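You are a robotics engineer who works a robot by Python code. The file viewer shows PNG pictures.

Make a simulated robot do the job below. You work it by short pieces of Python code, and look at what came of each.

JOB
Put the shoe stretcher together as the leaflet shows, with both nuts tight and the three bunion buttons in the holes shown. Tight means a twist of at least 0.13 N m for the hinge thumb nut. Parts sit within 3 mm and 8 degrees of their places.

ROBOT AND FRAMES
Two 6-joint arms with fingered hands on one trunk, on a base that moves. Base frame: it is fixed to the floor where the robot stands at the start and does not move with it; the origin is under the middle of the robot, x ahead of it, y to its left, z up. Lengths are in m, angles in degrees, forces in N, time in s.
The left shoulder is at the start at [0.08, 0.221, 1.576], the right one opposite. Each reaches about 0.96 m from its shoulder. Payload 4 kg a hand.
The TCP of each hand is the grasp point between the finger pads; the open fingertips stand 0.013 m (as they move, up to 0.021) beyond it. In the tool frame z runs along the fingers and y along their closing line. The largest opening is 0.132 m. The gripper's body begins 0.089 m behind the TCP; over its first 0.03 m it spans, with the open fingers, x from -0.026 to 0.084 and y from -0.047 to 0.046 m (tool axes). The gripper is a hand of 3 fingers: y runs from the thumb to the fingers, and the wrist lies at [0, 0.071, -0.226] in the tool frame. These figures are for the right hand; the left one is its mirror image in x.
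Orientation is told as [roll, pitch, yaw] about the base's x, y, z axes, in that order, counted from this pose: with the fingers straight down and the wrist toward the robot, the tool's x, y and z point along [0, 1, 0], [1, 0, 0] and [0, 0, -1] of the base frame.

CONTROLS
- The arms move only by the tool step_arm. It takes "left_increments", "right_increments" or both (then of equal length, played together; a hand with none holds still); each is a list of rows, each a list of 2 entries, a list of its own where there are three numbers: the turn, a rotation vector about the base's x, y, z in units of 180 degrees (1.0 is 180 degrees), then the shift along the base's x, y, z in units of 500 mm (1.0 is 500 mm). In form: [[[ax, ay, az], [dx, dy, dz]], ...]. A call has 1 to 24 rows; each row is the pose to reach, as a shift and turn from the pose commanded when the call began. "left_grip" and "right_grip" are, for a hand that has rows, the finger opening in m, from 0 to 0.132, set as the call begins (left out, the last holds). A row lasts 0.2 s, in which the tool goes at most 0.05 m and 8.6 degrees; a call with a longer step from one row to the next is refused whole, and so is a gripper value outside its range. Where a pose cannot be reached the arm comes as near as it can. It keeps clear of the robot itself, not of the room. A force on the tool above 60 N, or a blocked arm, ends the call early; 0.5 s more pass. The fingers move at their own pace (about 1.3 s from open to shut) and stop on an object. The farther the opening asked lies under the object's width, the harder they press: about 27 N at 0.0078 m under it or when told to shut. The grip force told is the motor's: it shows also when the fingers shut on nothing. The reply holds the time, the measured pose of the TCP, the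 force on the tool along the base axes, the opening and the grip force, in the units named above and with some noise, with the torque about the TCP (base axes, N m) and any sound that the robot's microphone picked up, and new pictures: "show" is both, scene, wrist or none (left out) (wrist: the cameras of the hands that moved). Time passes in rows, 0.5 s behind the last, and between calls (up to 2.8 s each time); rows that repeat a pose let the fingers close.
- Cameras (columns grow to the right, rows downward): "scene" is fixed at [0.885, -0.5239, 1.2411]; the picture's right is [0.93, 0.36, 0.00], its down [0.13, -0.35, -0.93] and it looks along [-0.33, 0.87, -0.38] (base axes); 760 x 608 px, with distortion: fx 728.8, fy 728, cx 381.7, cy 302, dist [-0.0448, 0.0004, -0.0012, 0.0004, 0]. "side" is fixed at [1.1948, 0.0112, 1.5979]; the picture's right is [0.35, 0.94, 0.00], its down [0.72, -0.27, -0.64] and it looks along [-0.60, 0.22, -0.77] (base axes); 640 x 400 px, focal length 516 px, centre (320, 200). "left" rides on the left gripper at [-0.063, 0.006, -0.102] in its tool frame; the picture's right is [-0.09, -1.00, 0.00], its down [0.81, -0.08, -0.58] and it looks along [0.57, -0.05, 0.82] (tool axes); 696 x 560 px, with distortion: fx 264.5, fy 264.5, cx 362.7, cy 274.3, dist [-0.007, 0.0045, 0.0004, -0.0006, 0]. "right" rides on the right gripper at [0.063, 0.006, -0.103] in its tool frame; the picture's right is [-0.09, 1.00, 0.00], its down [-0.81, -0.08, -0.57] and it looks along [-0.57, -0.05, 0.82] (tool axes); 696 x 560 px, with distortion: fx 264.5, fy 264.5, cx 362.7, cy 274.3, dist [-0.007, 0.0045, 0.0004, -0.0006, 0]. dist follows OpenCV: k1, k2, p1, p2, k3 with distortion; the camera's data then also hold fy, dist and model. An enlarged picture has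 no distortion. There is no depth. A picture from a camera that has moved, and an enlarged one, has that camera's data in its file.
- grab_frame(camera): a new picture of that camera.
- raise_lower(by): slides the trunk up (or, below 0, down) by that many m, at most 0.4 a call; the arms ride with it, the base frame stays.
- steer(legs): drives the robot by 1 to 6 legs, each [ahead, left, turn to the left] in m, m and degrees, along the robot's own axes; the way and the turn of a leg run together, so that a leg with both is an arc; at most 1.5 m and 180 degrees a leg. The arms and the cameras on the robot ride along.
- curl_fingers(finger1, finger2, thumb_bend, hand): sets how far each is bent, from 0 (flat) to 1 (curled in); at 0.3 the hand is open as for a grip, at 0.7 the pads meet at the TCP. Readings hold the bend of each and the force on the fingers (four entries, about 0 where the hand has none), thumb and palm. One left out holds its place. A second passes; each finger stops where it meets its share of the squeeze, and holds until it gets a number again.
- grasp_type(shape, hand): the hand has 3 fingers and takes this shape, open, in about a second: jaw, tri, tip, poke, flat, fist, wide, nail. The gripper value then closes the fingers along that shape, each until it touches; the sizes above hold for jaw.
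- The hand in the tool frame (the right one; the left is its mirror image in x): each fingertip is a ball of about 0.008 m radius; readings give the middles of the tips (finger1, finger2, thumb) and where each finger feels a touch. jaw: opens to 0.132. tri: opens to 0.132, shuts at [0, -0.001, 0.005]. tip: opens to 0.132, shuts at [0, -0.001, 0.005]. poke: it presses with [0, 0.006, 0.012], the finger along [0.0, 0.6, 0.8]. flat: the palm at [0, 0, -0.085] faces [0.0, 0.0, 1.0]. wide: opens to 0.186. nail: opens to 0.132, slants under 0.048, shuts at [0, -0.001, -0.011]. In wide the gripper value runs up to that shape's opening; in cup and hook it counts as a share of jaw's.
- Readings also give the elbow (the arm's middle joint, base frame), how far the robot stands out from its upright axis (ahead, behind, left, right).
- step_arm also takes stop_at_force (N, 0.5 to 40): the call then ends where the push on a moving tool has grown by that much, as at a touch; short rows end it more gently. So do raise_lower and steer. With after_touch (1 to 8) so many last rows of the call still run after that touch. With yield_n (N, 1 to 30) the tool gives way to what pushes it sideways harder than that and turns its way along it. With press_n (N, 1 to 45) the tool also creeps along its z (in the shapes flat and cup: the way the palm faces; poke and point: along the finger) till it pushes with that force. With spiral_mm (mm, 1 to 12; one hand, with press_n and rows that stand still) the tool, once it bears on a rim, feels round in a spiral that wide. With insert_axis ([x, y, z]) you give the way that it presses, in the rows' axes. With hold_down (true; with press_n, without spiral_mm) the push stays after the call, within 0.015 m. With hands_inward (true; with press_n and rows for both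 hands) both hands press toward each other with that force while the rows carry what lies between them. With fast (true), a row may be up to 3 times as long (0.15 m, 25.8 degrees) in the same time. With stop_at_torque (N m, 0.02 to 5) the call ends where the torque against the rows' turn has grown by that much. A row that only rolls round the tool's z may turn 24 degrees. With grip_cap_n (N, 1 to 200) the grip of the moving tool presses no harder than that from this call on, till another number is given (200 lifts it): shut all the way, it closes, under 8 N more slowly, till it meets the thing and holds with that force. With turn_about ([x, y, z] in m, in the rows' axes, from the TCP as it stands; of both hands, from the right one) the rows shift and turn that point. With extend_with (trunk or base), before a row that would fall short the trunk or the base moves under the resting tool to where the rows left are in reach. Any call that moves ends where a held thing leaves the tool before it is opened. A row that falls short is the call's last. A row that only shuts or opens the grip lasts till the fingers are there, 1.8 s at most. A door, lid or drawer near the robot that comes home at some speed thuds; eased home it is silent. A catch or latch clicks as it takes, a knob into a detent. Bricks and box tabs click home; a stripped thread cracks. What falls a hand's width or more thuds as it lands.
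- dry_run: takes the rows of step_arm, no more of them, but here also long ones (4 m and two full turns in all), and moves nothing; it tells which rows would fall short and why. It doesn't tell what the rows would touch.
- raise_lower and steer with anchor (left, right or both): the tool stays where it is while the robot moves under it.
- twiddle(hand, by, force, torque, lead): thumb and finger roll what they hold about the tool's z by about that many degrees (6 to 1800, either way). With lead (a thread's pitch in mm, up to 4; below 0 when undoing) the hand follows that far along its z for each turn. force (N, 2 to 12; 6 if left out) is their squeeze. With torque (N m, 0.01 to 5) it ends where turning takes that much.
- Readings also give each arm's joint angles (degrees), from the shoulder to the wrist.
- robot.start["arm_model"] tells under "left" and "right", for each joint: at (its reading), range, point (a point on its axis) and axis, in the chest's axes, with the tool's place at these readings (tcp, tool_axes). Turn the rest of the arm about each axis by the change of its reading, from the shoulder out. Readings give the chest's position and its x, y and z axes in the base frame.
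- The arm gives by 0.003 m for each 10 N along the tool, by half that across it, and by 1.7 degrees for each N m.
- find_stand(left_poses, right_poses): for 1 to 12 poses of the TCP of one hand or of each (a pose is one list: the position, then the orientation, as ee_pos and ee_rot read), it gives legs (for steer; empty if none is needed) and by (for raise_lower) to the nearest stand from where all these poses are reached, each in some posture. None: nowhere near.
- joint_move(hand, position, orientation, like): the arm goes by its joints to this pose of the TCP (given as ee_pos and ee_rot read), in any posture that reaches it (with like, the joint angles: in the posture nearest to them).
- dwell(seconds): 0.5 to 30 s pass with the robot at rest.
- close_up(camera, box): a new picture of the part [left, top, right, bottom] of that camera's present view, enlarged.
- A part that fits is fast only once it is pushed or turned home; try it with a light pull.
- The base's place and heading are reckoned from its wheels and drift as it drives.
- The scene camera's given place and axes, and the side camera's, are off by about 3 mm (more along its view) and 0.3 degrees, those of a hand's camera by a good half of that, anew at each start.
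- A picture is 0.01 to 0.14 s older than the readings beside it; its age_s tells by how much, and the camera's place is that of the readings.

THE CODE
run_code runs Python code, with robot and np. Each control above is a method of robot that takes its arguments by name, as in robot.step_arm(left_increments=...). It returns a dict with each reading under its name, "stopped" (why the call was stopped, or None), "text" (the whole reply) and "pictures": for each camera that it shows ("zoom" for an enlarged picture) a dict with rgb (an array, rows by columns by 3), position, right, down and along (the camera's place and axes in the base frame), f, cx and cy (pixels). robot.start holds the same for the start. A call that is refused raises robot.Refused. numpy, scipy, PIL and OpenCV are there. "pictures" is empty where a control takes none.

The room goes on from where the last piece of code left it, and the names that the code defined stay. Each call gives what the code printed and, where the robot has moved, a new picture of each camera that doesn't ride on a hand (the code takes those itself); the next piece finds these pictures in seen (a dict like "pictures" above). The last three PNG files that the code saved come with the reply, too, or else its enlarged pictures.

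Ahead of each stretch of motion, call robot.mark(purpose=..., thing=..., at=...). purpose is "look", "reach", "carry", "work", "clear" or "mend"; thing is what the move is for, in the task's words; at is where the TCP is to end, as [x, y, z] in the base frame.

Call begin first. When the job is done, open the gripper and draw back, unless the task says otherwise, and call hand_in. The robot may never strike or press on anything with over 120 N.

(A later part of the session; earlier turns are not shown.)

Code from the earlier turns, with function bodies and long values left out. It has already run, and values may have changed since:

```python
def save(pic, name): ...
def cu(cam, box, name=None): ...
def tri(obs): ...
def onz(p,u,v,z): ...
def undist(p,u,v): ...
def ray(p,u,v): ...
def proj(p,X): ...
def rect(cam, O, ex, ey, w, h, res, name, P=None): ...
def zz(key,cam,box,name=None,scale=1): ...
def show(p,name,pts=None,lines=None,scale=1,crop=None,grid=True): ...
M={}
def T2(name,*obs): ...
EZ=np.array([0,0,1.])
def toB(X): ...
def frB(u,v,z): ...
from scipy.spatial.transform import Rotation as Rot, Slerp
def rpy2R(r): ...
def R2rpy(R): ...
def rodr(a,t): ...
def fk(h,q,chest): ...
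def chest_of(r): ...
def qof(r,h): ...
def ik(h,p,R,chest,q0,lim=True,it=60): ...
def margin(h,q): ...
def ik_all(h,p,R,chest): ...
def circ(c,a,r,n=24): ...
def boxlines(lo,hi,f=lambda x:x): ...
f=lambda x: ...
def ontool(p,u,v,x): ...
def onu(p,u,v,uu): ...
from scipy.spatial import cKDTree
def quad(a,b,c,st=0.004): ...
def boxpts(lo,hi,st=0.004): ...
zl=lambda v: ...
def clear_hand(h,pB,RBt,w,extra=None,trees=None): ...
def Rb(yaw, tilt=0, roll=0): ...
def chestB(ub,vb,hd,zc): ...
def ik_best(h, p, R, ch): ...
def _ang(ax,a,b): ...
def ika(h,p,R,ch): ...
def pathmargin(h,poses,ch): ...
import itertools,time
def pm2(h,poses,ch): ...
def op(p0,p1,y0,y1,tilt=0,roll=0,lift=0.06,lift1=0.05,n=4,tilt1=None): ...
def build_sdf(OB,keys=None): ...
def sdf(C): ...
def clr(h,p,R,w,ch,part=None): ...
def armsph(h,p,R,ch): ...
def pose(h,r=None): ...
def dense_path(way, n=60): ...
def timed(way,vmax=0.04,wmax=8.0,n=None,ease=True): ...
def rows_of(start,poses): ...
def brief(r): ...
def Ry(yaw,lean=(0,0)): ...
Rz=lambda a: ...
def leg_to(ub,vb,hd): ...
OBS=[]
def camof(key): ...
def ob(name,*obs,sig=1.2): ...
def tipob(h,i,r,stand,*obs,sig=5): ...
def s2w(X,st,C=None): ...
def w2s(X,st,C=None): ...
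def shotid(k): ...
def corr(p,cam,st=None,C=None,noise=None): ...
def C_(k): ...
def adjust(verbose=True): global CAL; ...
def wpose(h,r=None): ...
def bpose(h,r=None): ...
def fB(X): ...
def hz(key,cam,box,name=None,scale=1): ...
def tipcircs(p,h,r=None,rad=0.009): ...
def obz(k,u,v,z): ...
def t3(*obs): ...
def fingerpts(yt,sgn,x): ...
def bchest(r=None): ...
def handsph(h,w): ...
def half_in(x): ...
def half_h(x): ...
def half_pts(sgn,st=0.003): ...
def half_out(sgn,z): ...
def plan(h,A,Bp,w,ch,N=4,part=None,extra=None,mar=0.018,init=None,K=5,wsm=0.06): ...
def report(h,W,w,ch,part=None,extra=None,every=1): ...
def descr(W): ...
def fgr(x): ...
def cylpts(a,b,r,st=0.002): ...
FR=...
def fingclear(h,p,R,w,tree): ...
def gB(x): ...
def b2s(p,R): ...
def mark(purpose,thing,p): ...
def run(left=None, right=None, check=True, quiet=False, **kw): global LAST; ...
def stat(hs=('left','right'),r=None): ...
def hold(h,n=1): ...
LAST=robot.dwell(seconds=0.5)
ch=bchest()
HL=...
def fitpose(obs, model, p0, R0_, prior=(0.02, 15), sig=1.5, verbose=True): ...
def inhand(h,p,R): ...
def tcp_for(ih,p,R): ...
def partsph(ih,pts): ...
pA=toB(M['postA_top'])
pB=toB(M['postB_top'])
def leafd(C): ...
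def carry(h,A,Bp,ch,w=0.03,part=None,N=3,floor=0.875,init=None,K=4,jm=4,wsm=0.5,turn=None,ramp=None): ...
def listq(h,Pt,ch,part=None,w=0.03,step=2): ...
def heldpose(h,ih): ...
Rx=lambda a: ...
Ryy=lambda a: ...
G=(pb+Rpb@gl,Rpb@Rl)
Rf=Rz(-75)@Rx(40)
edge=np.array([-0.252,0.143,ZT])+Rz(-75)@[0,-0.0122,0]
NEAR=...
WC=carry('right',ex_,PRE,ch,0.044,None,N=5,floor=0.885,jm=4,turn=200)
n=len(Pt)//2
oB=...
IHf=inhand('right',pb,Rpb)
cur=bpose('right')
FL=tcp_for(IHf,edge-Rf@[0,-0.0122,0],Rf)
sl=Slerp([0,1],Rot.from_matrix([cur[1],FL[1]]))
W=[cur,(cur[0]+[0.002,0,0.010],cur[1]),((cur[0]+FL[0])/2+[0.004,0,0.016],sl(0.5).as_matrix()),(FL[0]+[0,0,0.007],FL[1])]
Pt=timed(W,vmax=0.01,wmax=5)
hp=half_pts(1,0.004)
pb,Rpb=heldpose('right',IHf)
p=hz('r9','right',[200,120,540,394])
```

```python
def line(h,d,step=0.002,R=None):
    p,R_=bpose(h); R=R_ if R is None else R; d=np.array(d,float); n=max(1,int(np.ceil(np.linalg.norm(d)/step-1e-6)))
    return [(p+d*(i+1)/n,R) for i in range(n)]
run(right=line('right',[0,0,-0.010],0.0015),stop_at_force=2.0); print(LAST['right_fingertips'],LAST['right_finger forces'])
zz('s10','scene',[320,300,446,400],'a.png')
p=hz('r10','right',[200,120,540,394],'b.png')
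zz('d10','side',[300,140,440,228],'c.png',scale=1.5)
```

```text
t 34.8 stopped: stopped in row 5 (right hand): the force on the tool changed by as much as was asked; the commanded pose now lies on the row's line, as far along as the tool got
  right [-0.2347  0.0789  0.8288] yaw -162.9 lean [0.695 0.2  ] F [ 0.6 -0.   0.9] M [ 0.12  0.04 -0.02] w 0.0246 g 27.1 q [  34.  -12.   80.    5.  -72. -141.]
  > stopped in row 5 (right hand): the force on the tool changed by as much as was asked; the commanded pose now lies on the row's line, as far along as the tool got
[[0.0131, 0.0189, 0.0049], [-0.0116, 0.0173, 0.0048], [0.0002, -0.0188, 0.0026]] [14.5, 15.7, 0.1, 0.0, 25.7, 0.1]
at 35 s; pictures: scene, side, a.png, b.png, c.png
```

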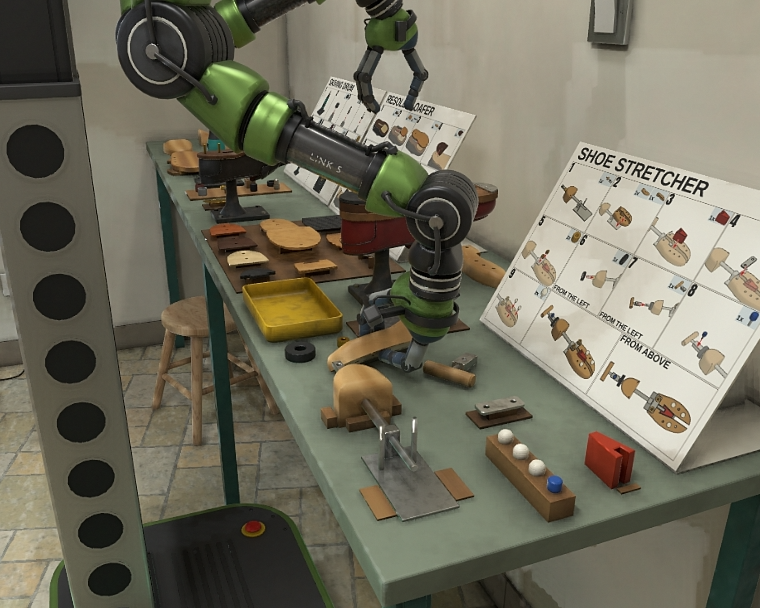

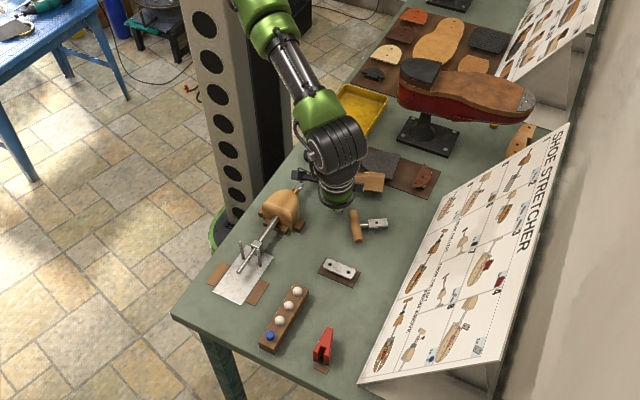

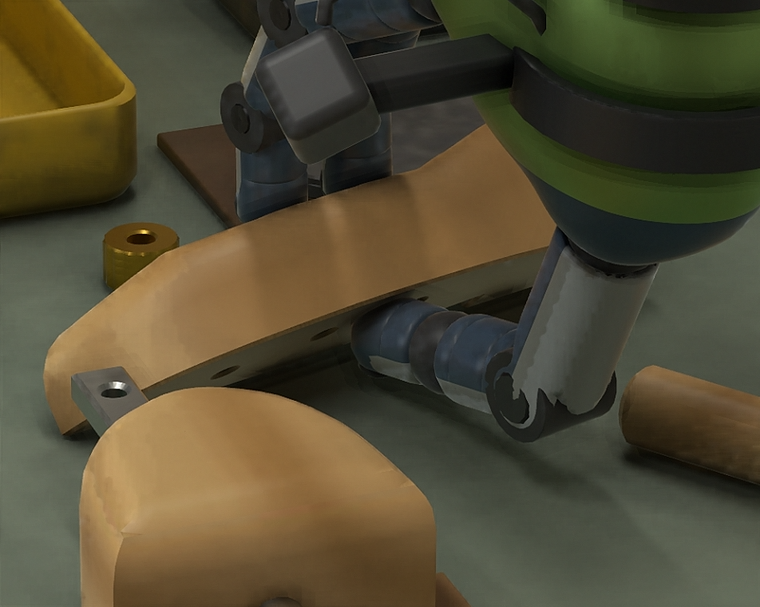

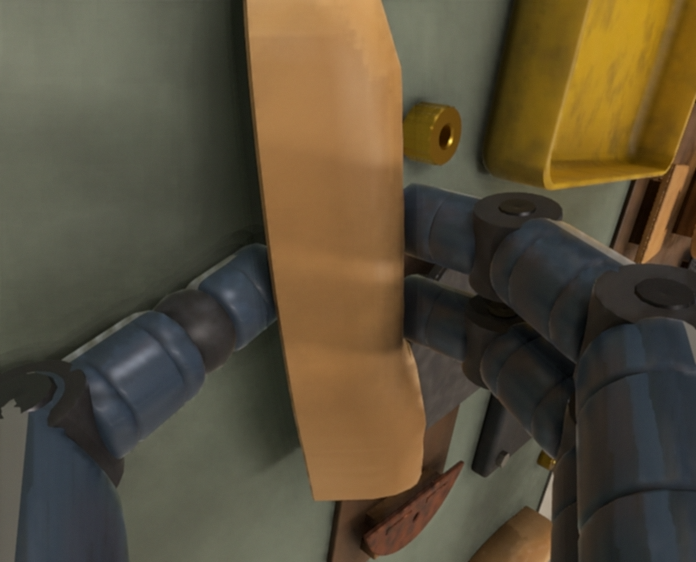

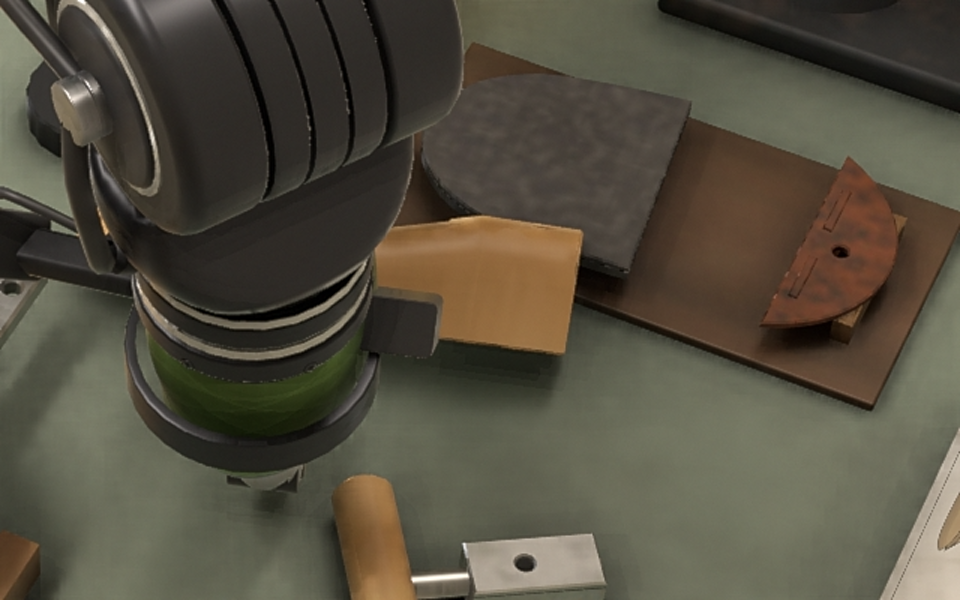

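```python
p,R=bpose('right'); e=Rz(12)@[1,0,0]
Pt=[(p+e*x+[0,0,z],R) for x,z in[(0,0.001),(0.001,0.002),(0.004,0.002),(0.008,0.002),(0.012,0.0025),(0.016,0.003),(0.021,0.005),(0.027,0.010),(0.033,0.018),(0.038,0.028)]]
run(right=Pt,right_grip=0.038)
zz('s11','scene',[320,300,446,400],'a.png')
p=hz('r11','right',[200,120,540,394],'b.png')
zz('d11','side',[300,140,440,228],'c.png',scale=1.5)
```

```text
t 37.3 stopped: None
  right [-0.1955  0.0848  0.857 ] yaw -163.1 lean [0.694 0.202] F [-0.1  0.1 -0.2] M [0.   0.   0.01] w 0.0378 g 0.0 q [  39.  -10.   83.    4.  -78. -146.]
at 37 s; pictures: scene, side, a.png, b.png, c.png
```

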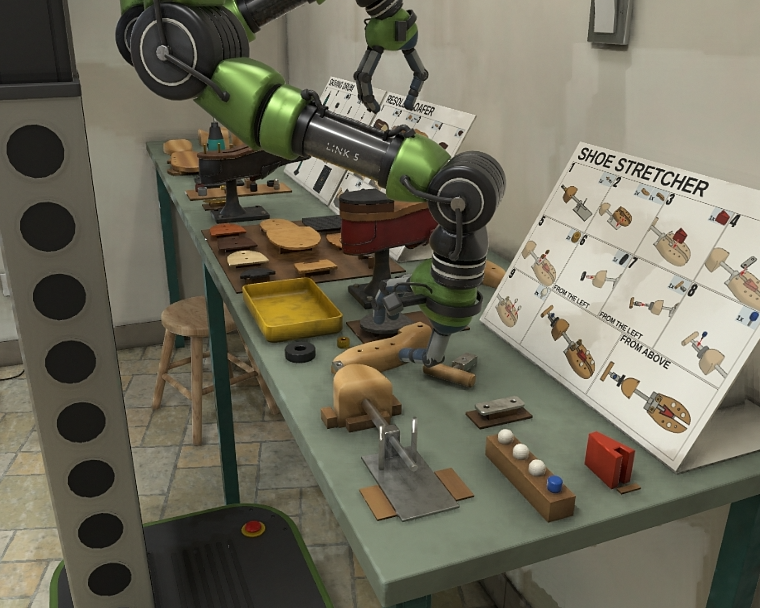

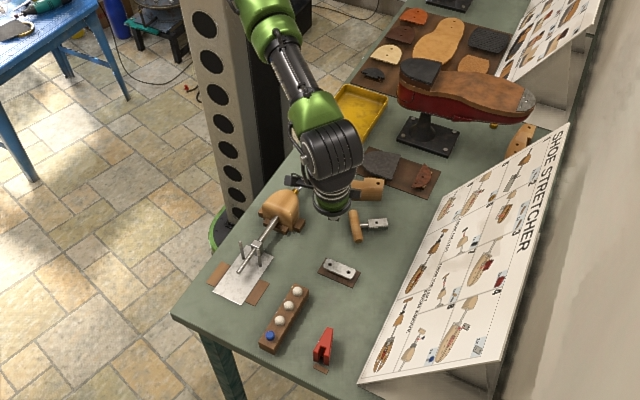

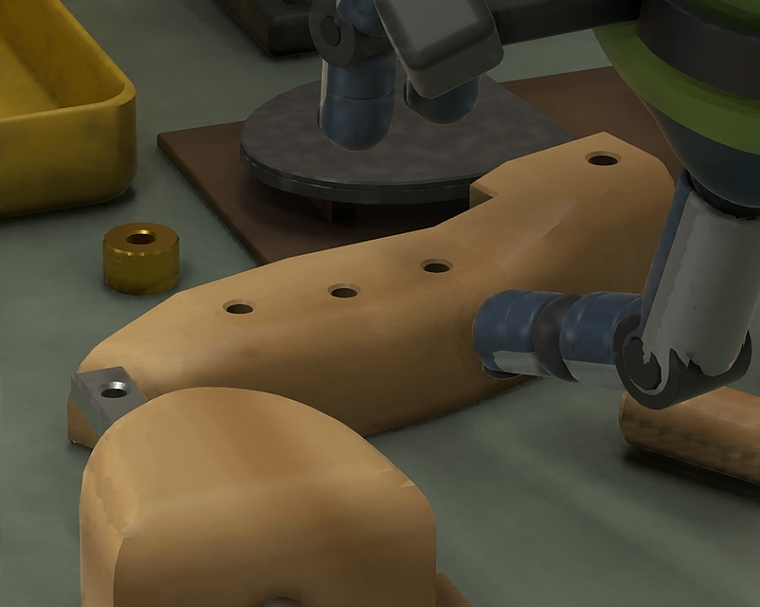

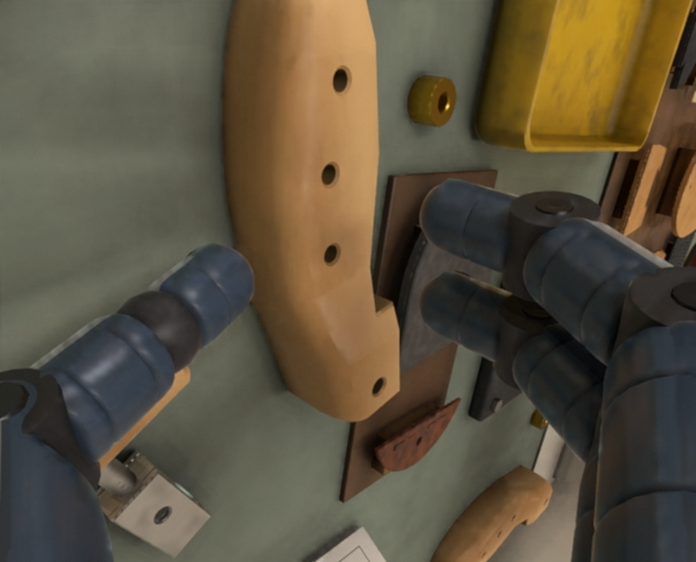

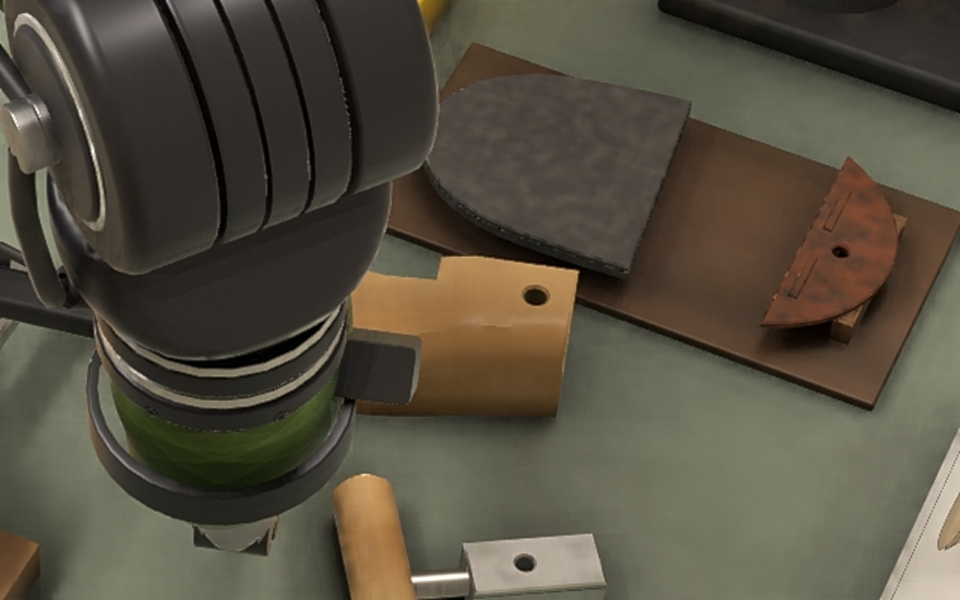

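```python
k=1/1.5
oB=[('s11','hinge',603,158),('s11','h1',436,265),('s11','h2',343,290),('s11','h3',238,306),('r11','hinge',378,386),('r11','h1',332,253),('r11','h2',330,174),('r11','h3',342,79),('d11','hinge',536*k,295*k),('d11','c0',578*k,270*k,3)]
pb,Rpb=fitpose(oB,HL,np.array([-0.252,0.143,0.7997]),Rz(-75),prior=(np.array([0.02,0.02,0.001]),np.array([0.3,0.3,20])))
aB=Rot.from_matrix(Rpb).as_euler('xyz',degrees=True)[2]
print('pad now',obz('d11',691*k,101*k,0.8165),obz('d11',629*k,270*k,0.8165))
print('handle hole',obz('d11',525*k,563*k,0.8135),toB(M['hole_handle']))
G=(np.array([pb[0],pb[1],0])+Rz(aB)@[0.061,0.0075,0.8168],Rb(aB+86)); descr([G])
S=handsph('right',0.05); C=G[0]+S[:,:3]@G[1].T
NEAR['pad']=quad((-0.36,0.154,0.8165),(-0.286,0.16,0.8165),(-0.355,0.08,0.8165))
print({k_:round(float((cKDTree(v).query(C)[0]-S[:,3]).min()),3) for k_,v in NEAR.items()},ika('right',*G,ch))
cur=bpose('right'); PRE=(G[0]+[0,0,0.04],G[1])
t=time.time(); WC=carry('right',cur,PRE,ch,0.05,None,N=4,floor=0.85,jm=4,turn=-180); print(time.time()-t)
Pt=timed(WC+[G],vmax=0.02,wmax=8.4); print(len(Pt)); listq('right',Pt,ch,None,0.05,2)
```

```text
fit p [-0.2521  0.1445  0.7996] rpy [ -0.    0.2 -74.6] sd [0.54 0.3  0.35 0.22 0.29 0.29] res 3.8
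pad now [-0.3637  0.1507  0.8165] [-0.2895  0.1596  0.8165]
handle hole [-0.1771  0.1735  0.8135] [-0.1769  0.1734  0.8137]
    [-0.229  0.088  0.817] yaw 11 lean [-0. -0.]
{'handle': 0.004, 'tang': 0.064, 'nut1': 0.026, 'heel': 0.044, 'pad': 0.005, 'wheel': 0.068} [ 26.8091 -15.5219  83.8141  30.635  -94.6381  47.6545]
17.079299926757812
26
0 [-0.196  0.085  0.858] yaw -168 [0.7  0.18] [  39.  -10.   83.    3.  -79. -142.] low 0.821 clr 0.020
2 [-0.198  0.085  0.86 ] yaw 173 [0.71 0.08] [  39.  -11.   84.    0.  -82. -128.] low 0.824 clr 0.020
4 [-0.201  0.085  0.862] yaw 152 [ 0.7  -0.03] [  40.  -12.   86.   -2.  -87. -112.] low 0.828 clr 0.020
6 [-0.204  0.086  0.864] yaw 134 [ 0.66 -0.14] [ 40. -13.  88.  -3. -92. -96.] low 0.832 clr 0.020
8 [-0.207  0.086  0.865] yaw 117 [ 0.59 -0.22] [ 39. -15.  90.  -3. -97. -80.] low 0.836 clr 0.020
10 [-0.211  0.086  0.866] yaw 102 [ 0.5  -0.28] [  38.  -16.   91.   -1. -102.  -63.] low 0.839 clr 0.020
12 [-0.214  0.086  0.867] yaw 87 [ 0.4 -0.3] [  37.  -17.   93.    3. -106.  -45.] low 0.843 clr 0.020
14 [-0.217  0.087  0.867] yaw 72 [ 0.3 -0.3] [  35.  -18.   94.    8. -109.  -26.] low 0.846 clr 0.020
16 [-0.22   0.087  0.866] yaw 58 [ 0.2  -0.27] [  33.  -19.   95.   14. -109.   -7.] low 0.848 clr 0.020
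18 [-0.223  0.087  0.864] yaw 43 [ 0.11 -0.2 ] [  31.  -19.   95.   21. -108.   13.] low 0.848 clr 0.020
20 [-0.227  0.087  0.862] yaw 28 [ 0.04 -0.11] [  29.  -19.   95.   26. -105.   32.] low 0.847 clr 0.020
22 [-0.229  0.088  0.858] yaw 13 [ 0.   -0.01] [  27.  -18.   93.   31. -101.   49.] low 0.843 clr 0.020
24 [-0.229  0.088  0.826] yaw 11 [-0. -0.] [ 27. -16.  86.  31. -96.  48.] low 0.812 clr 0.010
25 [-0.229  0.088  0.817] yaw 11 [-0. -0.] [ 27. -16.  84.  31. -95.  48.] low 0.803 clr 0.005
at 37 s; pictures: none, as the robot has not moved
```

```python
G=(np.array([pb[0],pb[1],0])+Rz(aB)@[0.063,0.0072,0.8168],Rb(aB+86)); PRE=(G[0]+[0,0,0.04],G[1])
tB=cKDTree(half_pts(1)@Rpb.T+pb)
W=[WC[0]]+[(p+[0,0,0.008],R) for p,R in WC[1:-1]]+[PRE]
Pt=timed(W,vmax=0.02,wmax=8.5,n=23); print([round(fingclear('right',p,R,0.047,tB)*1000) for p,R in Pt]); print([round(ika('right',p,R,ch)[4]) for p,R in Pt])
if min(fingclear('right',p,R,0.047,tB) for p,R in Pt)>0.005:
    mark('reach','toe half',G[0])
    run(right=Pt,right_grip=0.047)
    p=hz('r12','right',[200,120,540,394]); show(p,'a.png',pts=[fB(pb+Rpb@np.array(HL[k])) for k in('h1','h2','h3','hinge')])
    run(right=timed([bpose('right'),G],vmax=0.012))
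    p=hz('r13','right',[200,120,540,394]); show(p,'b.png',pts=[fB(pb+Rpb@np.array(HL[k])) for k in('h1','h2','h3','hinge')],lines=tipcircs(p,'right')[1])
    zz('s13','scene',[320,300,446,400],'c.png')
```

```text
[26, 26, 26, 26, 24, 23, 21, 20, 20, 20, 21, 23, 25, 26, 27, 28, 28, 29, 28, 27, 24, 21, 19]
[-79, -82, -84, -87, -89, -92, -94, -97, -100, -102, -104, -106, -108, -109, -110, -111, -111, -110, -109, -107, -105, -102, -100]
t 42.4 stopped: None
  right [-0.2286  0.086   0.8553] yaw 11.2 lean [-0.005  0.001] F [-0.9 -0.3  0.8] M [-0.03 -0.    0.01] w 0.0457 g 0.1 q [  27.  -19.   94.   31. -100.   51.]
t 44.1 stopped: None
  right [-0.23    0.0851  0.8173] yaw 11.3 lean [-0.003 -0.002] F [-0.2  0.3  0.3] M [-0.01 -0.01  0.03] w 0.0457 g 0.1 q [ 27. -16.  85.  30. -95.  47.]
at 44 s; pictures: scene, side, a.png, b.png, c.png
```

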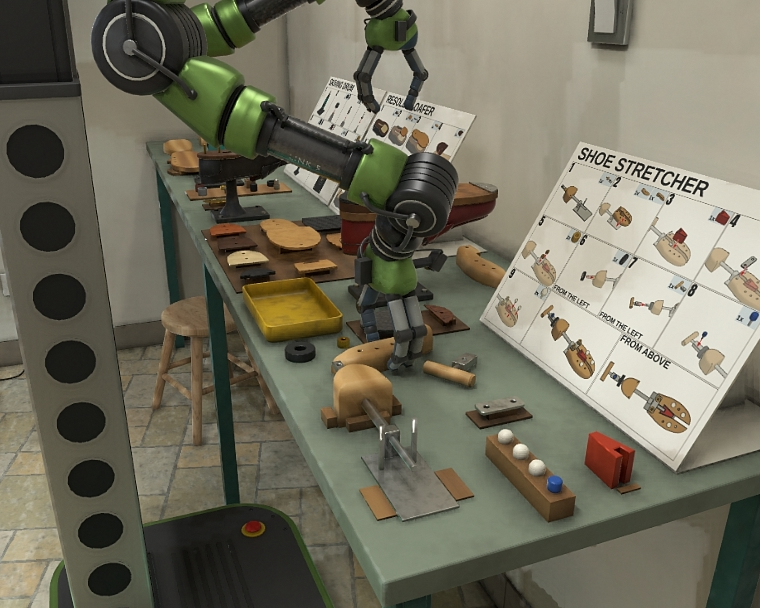

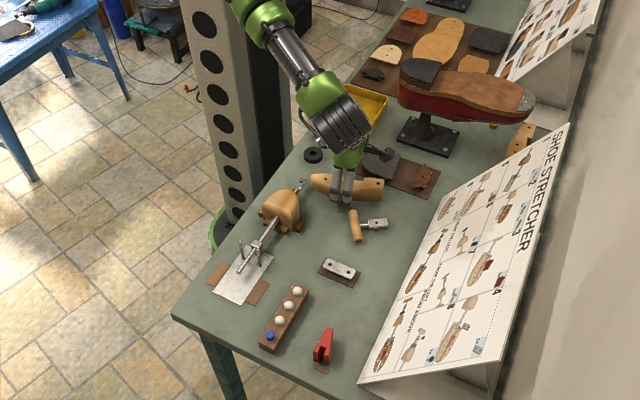

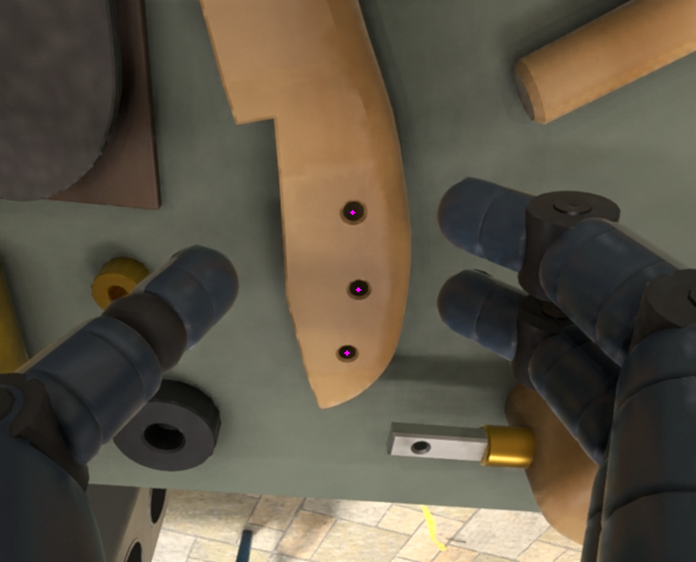

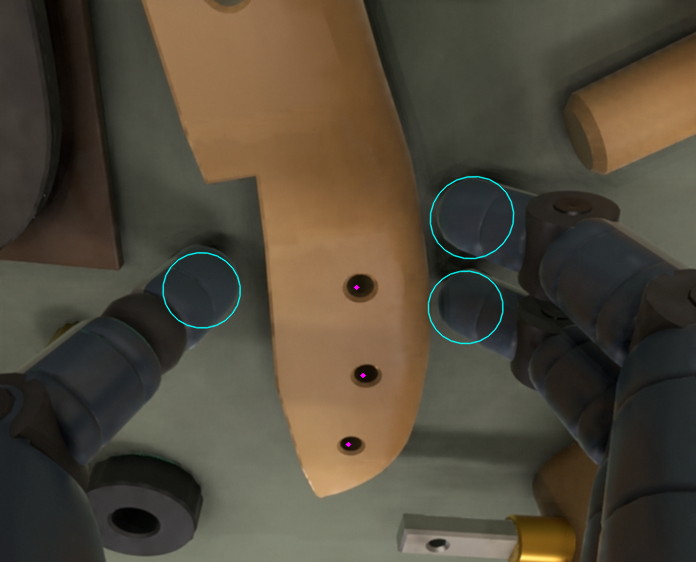

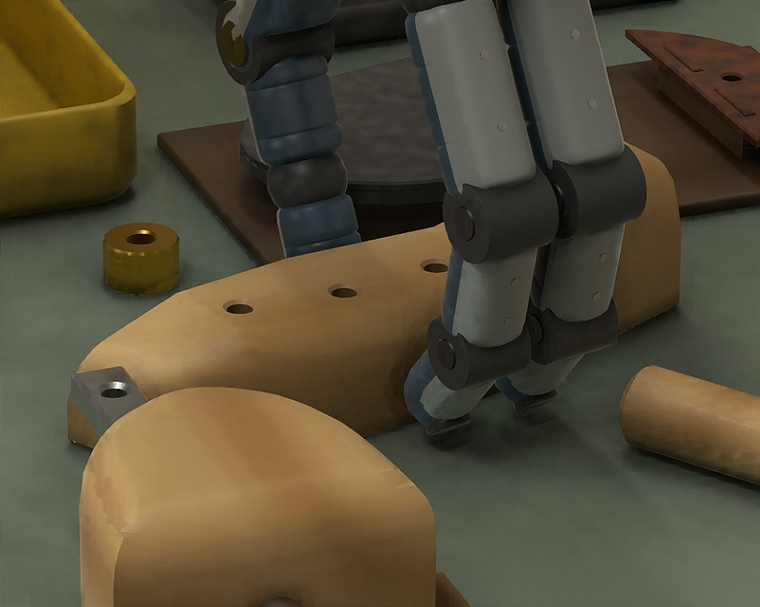

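```python
run(right=[G]*7,right_grip=0.0,check=False); print(LAST['right_fingertips'],LAST['right_finger forces'])
p=hz('r14','right',[200,80,560,394]); show(p,'a.png',pts=[fB(pb+Rpb@np.array(HL[k])) for k in('h1','h2','h3','hinge')])
zz('d14','side',[290,160,396,226]);show(C_('d14'),'b.png',pts=[fB(pb+Rpb@np.array(HL[k])) for k in('h1','h2','h3','hinge')],scale=1.5)
zz('s14','scene',[320,300,446,400]);show(C_('s14'),'c.png',pts=[fB(pb+Rpb@np.array(HL[k])) for k in('h1','h2','h3','hinge')])
```

```text
t 45.6 stopped: None
  right [-0.2291  0.0861  0.8175] yaw 11.8 lean [0.008 0.003] F [-0.   0.6  0.6] M [-0.01  0.01  0.  ] w 0.0329 g 26.9 q [ 28. -16.  84.  30. -96.  46.]
[[0.0113, 0.0229, 0.005], [-0.0123, 0.0244, 0.0044], [-0.0004, -0.0211, 0.0027]] [12.0, 12.5, 0.0, 0.0, 24.3, 0.1]
at 46 s; pictures: scene, side, a.png, b.png, c.png
```

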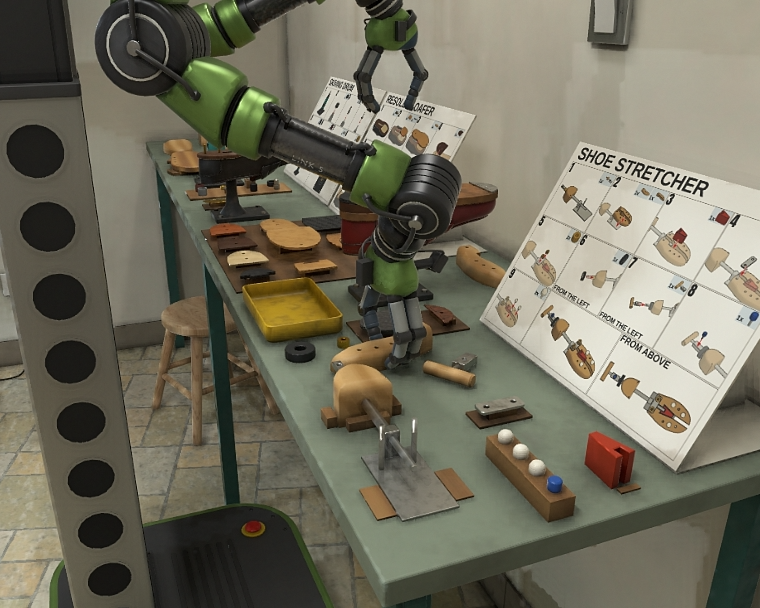

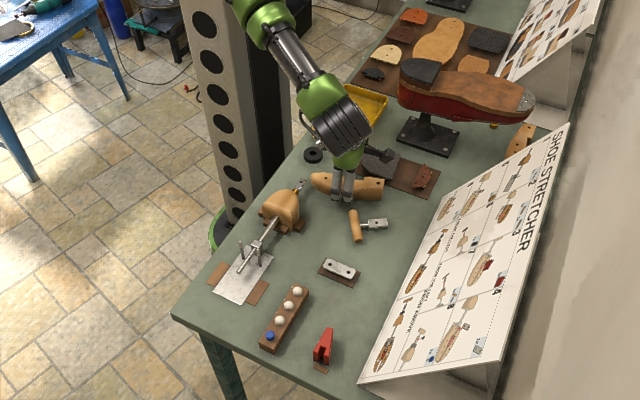

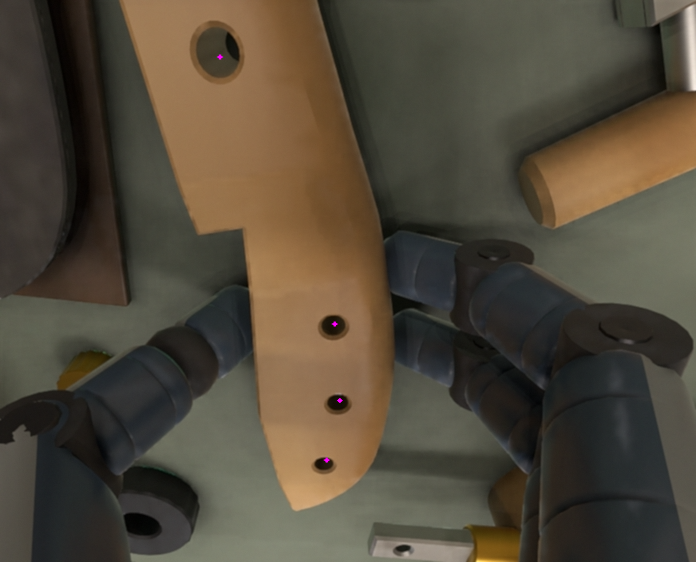

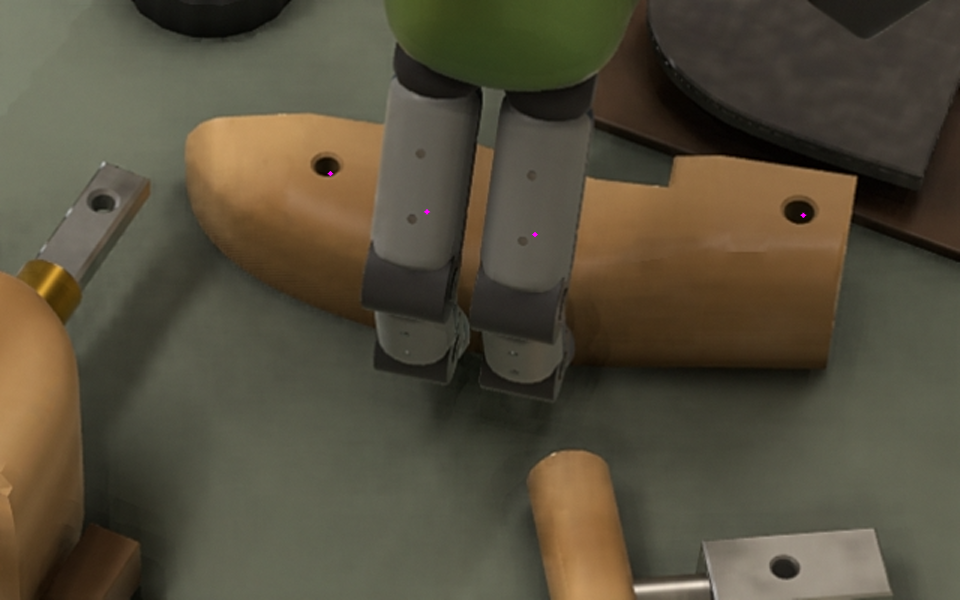

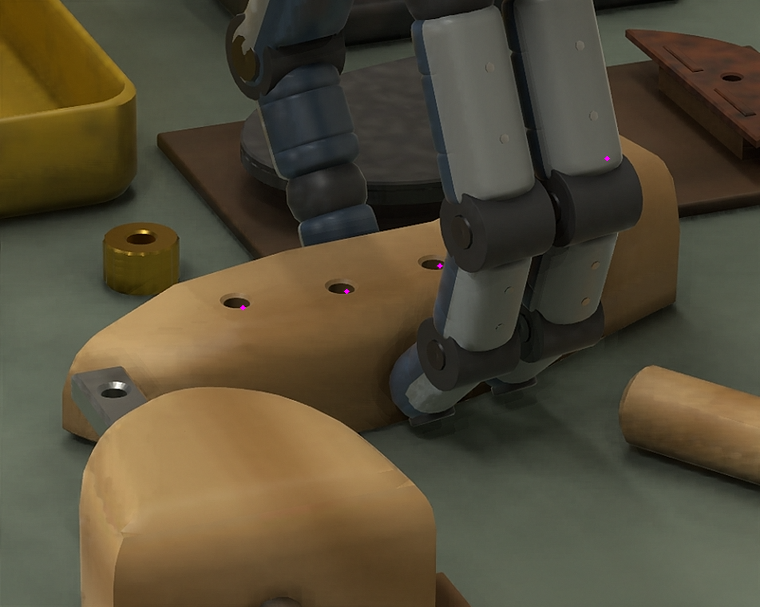

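```python
k=1/1.5
oB=[('r14','hinge',217,52),('r14','h1',333,326),('r14','h2',338,404),('r14','h3',323,465),('r14','c1',198,234,3),('d14','hinge',799*k,210*k),('d14','h3',326*k,164*k),('d14','c0',857*k,177*k,3),('s14','h2',340,286),('s14','h3',235,301),('s14','bt',63,432,3),('d14','bo',826*k,368*k,3)]
pb,Rpb=fitpose(oB,HL,pb,Rpb,prior=(0.002,2.5))
IH=inhand('right',pb,Rpb); hp=half_pts(1,0.008); PART=partsph(IH,hp[::3]); cur=bpose('right')
HOV=tcp_for(IH,np.array([pB[0],pB[1],0.862]),Rz(1.5)); descr([HOV]); print(ika('right',*HOV,ch))
up=(cur[0]+[0,0.004,0.035],cur[1])
WC=carry('right',up,HOV,ch,0.034,PART,N=4,floor=0.868,jm=3)
Pt=timed([cur]+WC,vmax=0.025,wmax=6); print(len(Pt)); listq('right',Pt,ch,PART,0.034,1)
tALL=cKDTree(np.vstack(list(FR.values())+[NEAR['handle'],NEAR['tang']]))
print([round(float(tALL.query(p+(half_pts(1,0.004)@IH[1].T+IH[0])@R.T)[0].min())*1000) for p,R in Pt])
```

```text
fit p [-0.2532  0.1435  0.7997] rpy [ -1.8  -0.5 -75. ] sd [0.56 0.33 0.6  0.41 0.94 0.23] res 4.2
    [0.062 0.031 0.88 ] yaw 88 lean [ 0.01 -0.02]
[  58.1709    3.6774   76.3049  -31.8352 -102.4083  -56.7356]
17
0 [-0.229  0.088  0.829] yaw 12 [0.01 0.  ] [ 27. -16.  86.  31. -97.  48.] low 0.810 clr 0.017
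1 [-0.229  0.09   0.848] yaw 12 [0.01 0.  ] [  27.  -17.   91.   31. -100.   50.] low 0.830 clr 0.020
2 [-0.224  0.089  0.867] yaw 16 [-0.02 -0.01] [  26.  -18.   95.   29. -103.   48.] low 0.849 clr 0.020
3 [-0.21   0.085  0.88 ] yaw 22 [-0.05 -0.03] [  27.  -19.   98.   25. -107.   43.] low 0.862 clr 0.020
4 [-0.194  0.081  0.887] yaw 28 [-0.07 -0.06] [  29.  -19.  100.   20. -109.   36.] low 0.868 clr 0.020
5 [-0.177  0.077  0.891] yaw 33 [-0.1  -0.09] [  31.  -19.  101.   15. -111.   27.] low 0.871 clr 0.020
6 [-0.158  0.073  0.893] yaw 39 [-0.11 -0.12] [  35.  -20.  102.   10. -111.   18.] low 0.873 clr 0.020
7 [-0.136  0.068  0.895] yaw 45 [-0.12 -0.15] [  38.  -19.  102.    5. -112.    8.] low 0.874 clr 0.020
8 [-0.113  0.063  0.896] yaw 50 [-0.11 -0.16] [  42.  -18.  101.   -0. -112.   -3.] low 0.875 clr 0.020
9 [-0.088  0.058  0.897] yaw 56 [-0.1  -0.18] [  46.  -16.  100.   -5. -112.  -13.] low 0.875 clr 0.020
10 [-0.064  0.053  0.897] yaw 62 [-0.08 -0.17] [  50.  -13.   98.  -10. -112.  -23.] low 0.876 clr 0.020
11 [-0.04   0.049  0.898] yaw 67 [-0.05 -0.15] [  52.  -10.   95.  -15. -112.  -31.] low 0.877 clr 0.020
12 [-0.015  0.044  0.898] yaw 72 [-0.02 -0.13] [  54.   -7.   92.  -19. -111.  -39.] low 0.878 clr 0.020
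13 [0.009 0.04  0.896] yaw 78 [-0.01 -0.1 ] [  56.   -4.   88.  -24. -110.  -46.] low 0.877 clr 0.020
14 [0.033 0.036 0.89 ] yaw 82 [ 0.   -0.07] [  57.   -0.   83.  -28. -107.  -51.] low 0.871 clr 0.020
15 [0.051 0.033 0.883] yaw 86 [ 0.01 -0.04] [  58.    2.   79.  -30. -104.  -55.] low 0.866 clr 0.020
16 [0.062 0.031 0.88 ] yaw 88 [ 0.01 -0.02] [  58.    4.   76.  -32. -102.  -57.] low 0.862 clr 0.020
[19, 21, 24, 31, 21, 19, 21, 22, 23, 25, 23, 22, 23, 22, 16, 11, 12]
at 46 s; pictures: none, as the robot has not moved
```

```python
mark('carry','toe half to its hinge post',HOV[0]-[0,0,0.06])
run(right=Pt); print(LAST['right_fingertips'],LAST['right_finger forces'])
pb,Rpb=heldpose('right',IH); print(pb,Rot.from_matrix(Rpb).as_euler('xyz',degrees=True))
feat=lambda:[fB(pb+Rpb@np.array(HL[k])) for k in('h1','h2','h3','hinge','bt','bo','bi','c0')]+[fB(pA),fB(pB)]
p=hz('r15','right',[200,80,560,394]); show(p,'a.png',pts=feat())
zz('d15','side',[200,205,310,310]);show(C_('d15'),'b.png',pts=feat(),scale=1.5)
zz('s15','scene',[365,370,505,482]);show(C_('s15'),'c.png',pts=feat())
```

```text
t 50.0 stopped: None
  right [0.063  0.0314 0.879 ] yaw 88.0 lean [ 0.01  -0.025] F [-0.9  0.1 -0.4] M [-0.01 -0.04 -0.02] w 0.0324 g 26.4 q [  59.    4.   76.  -32. -102.  -57.]
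[[0.0118, 0.0217, 0.0053], [-0.0123, 0.0244, 0.0044], [-0.0002, -0.0224, 0.0031]] [11.8, 12.8, 0.0, 0.0, 24.4, 0.0]
[0.0013 0.0222 0.8616] [0.1158 0.0734 1.1655]
at 50 s; pictures: scene, side, a.png, b.png, c.png
```

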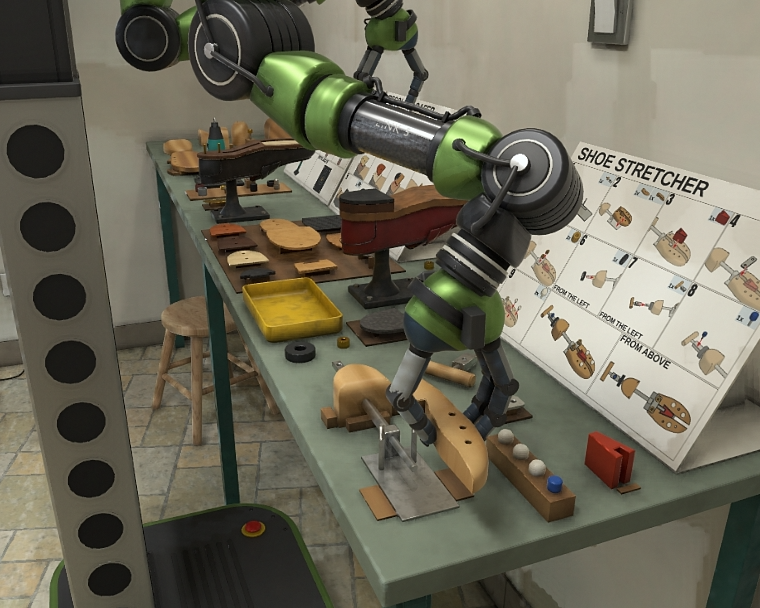

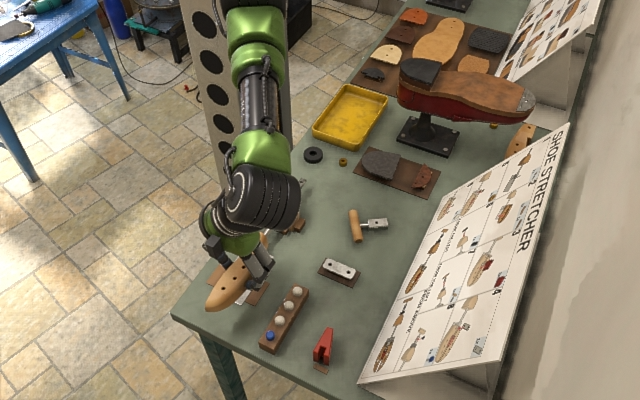

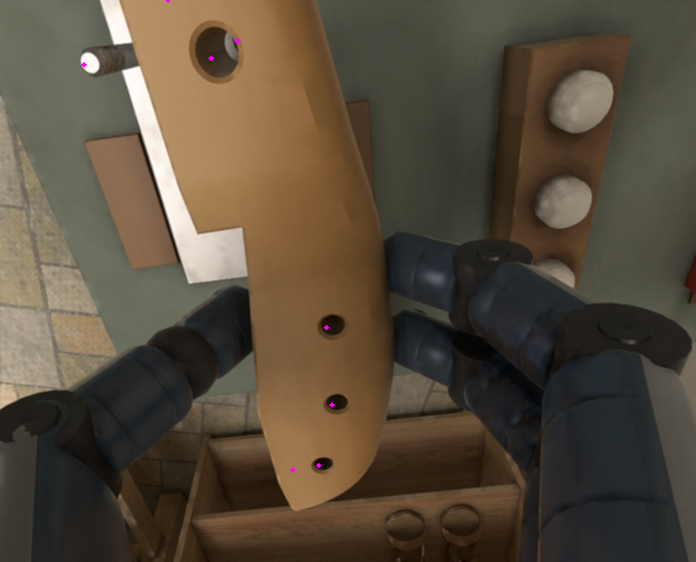

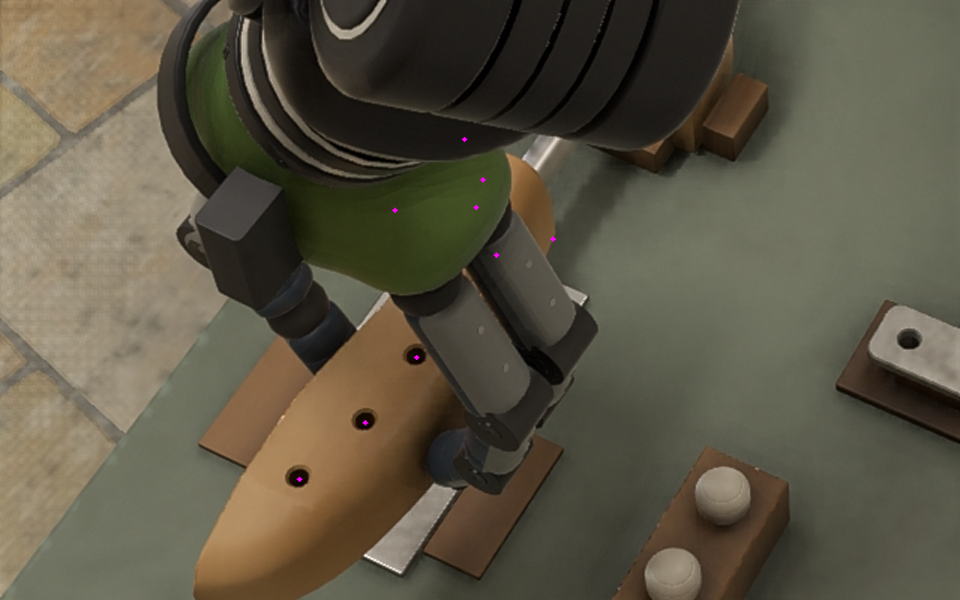

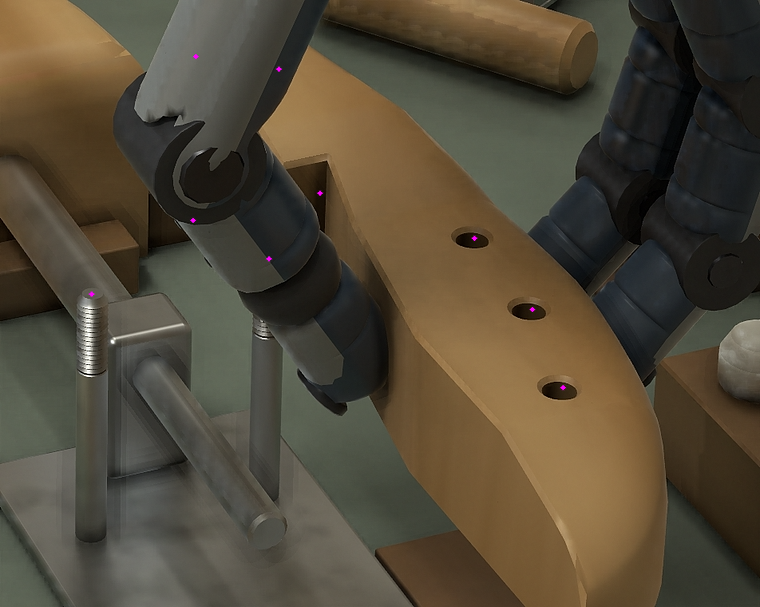

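```python
p=hz('r15b','right',[225,60,345,156],'a.png')
ob('postA_top',('r15',90,62),sig=1.5);ob('plate_fr',('r15',188,283),sig=2);ob('padA',('r15',133,268),sig=2);ob('padA2',('r15',86,141),sig=2);ob('padB2',('r15',369,101),sig=2);ob('rack3',('r15',506,46),sig=2)
ob('tang_hole',('r12',421,447),('r13',438,545));ob('nut1',('r7',493,140))
names=adjust(); pA=toB(M['postA_top']);pB=toB(M['postB_top']);print(pA,pB)
k=1/1.5
oB=[('r15','hinge',216,52),('r15','h1',331,326),('r15','h2',336,403),('r15','h3',322,464),('r15','c1',198,232,3),('d15','h1',415*k,354*k),('d15','h2',365*k,419*k),('d15','h3',298*k,476*k),('s15','h1',471,237),('s15','h2',528,308),('s15','h3',558,387)]
pb,Rpb=fitpose(oB,HL,pb,Rpb,prior=(0.002,2.5))
for o in oB: print(o,(proj(C_(o[0]),fB(pb+Rpb@np.array(HL[o[1]])))-o[2:4]).round(1))
p=C_('r15b'); show(p,'b.png',lines=[circ(fB(pb+Rpb@[0,0,z]),EZ,0.0035) for z in(0,0.035)]+[circ(fB(q),EZ,0.0022) for q in(pA,pB)])
```

```text
cost 53.566164334314465 356
scene [ 1.55  0.66  1.65  0.18  0.06 -0.4 ]
side [-0.46 -0.75  0.32 -0.15  0.25 -0.07]
left [2.62 0.22 1.08 0.04 0.14 0.07]
right [-1.36  0.14 -3.29 -0.18 -0.18 -0.04]
0 [-0.6  -0.69  0.03 -0.04]
1 [ 2.92  3.39 -0.01 -0.08]
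   ('rack3', 'r15', array([20.7,  3.8]), 2)
   ('rack3', 'r1_fr', array([-3. ,  0.6]), 1.5)
   ('tip6', 's_t1', array([-4.4, -8.3]), 4)
[-0.0003 -0.0138  0.8557] [-0.0002  0.0221  0.8556]
fit p [0.0006 0.0228 0.8617] rpy [0.4 0.1 0.8] sd [0.29 0.86 0.74 1.56 0.43 0.18] res 1.7
('r15', 'hinge', 216, 52) [0.8 0.9]
('r15', 'h1', 331, 326) [-1.8 -1.6]
('r15', 'h2', 336, 403) [-2.2 -1. ]
('r15', 'h3', 322, 464) [-1.9 -1.1]
('r15', 'c1', 198, 232, 3) [-5.2 -0.8]
('d15', 'h1', 276.66666666666663, 236.0) [0.5 1. ]
('d15', 'h2', 243.33333333333331, 279.3333333333333) [-0.7  1.1]
('d15', 'h3', 198.66666666666666, 317.3333333333333) [-0.2  0.5]
('s15', 'h1', 471, 237) [ 1.1 -0.8]
('s15', 'h2', 528, 308) [ 1.3 -0.4]
('s15', 'h3', 558, 387) [ 1.1 -1. ]
at 50 s; pictures: a.png, b.png
```

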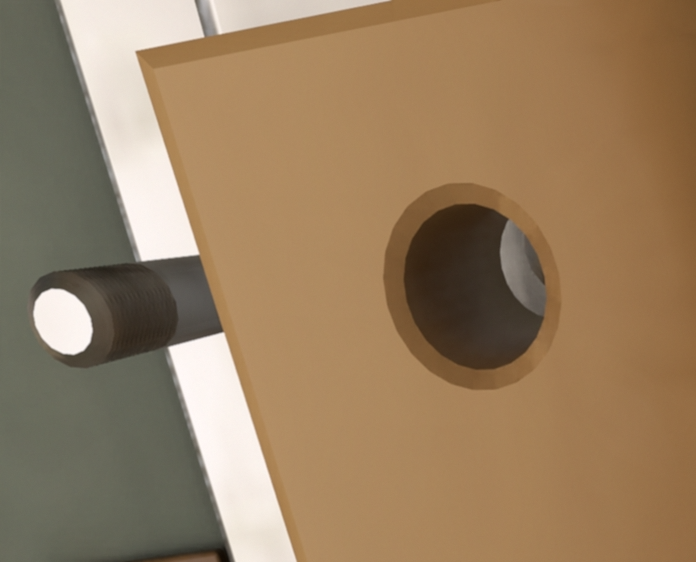

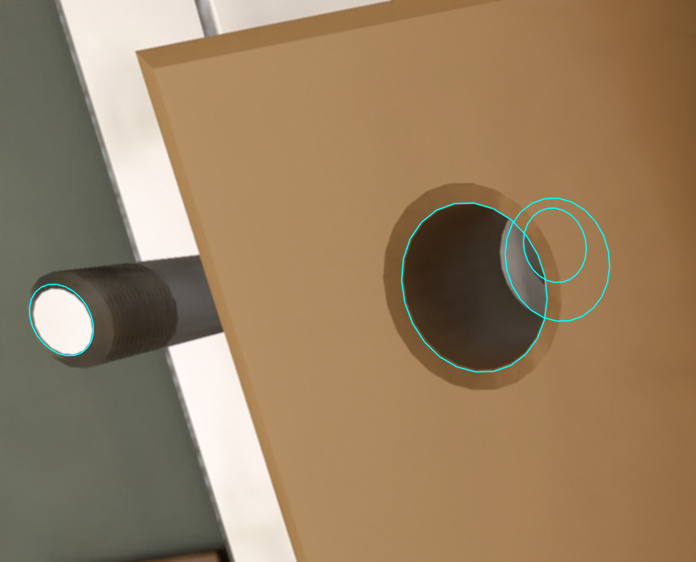

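```python
OBS[:]=[o for o in OBS if not(o[0]=='rack3' and o[1]=='r15')]
IH=inhand('right',pb,Rpb); cur=bpose('right')
T0=tcp_for(IH,np.array([pB[0]+0.0001,pB[1]+0.0001,0.860]),Rz(1.0))
Pt=[T0]+[(T0[0]-[0,0,d],T0[1]) for d in list(np.arange(0.002,0.0101,0.002))+list(np.arange(0.014,0.0545,0.004))+[0.056,0.0575,0.059,0.0605]]
print(len(Pt)); run(right=Pt,stop_at_force=5)
pb,Rpb=heldpose('right',IH); print(pb,Rot.from_matrix(Rpb).as_euler('xyz',degrees=True))
p=hz('r16','right',[200,80,560,394]); show(p,'a.png',pts=feat())
zz('s16','scene',[365,400,505,512]);show(C_('s16'),'c.png',pts=feat())
```

```text
21
t 55.0 stopped: stopped in row 21 (right hand): the force on the tool changed by as much as was asked; the commanded pose now lies on the row's line, as far along as the tool got
  right [0.0623 0.0321 0.8192] yaw 88.5 lean [ 0.012 -0.025] F [-0.2  1.4  0.1] M [-0.03 -0.04 -0.05] w 0.0324 g 27.7 q [ 59.   8.  61. -31. -92. -51.]
  > stopped in row 21 (right hand): the force on the tool changed by as much as was asked; the commanded pose now lies on the row's line, as far along as the tool got
[-0.0001  0.0234  0.8019] [0.3983 0.1849 1.3375]
at 55 s; pictures: scene, side, a.png, c.png
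```

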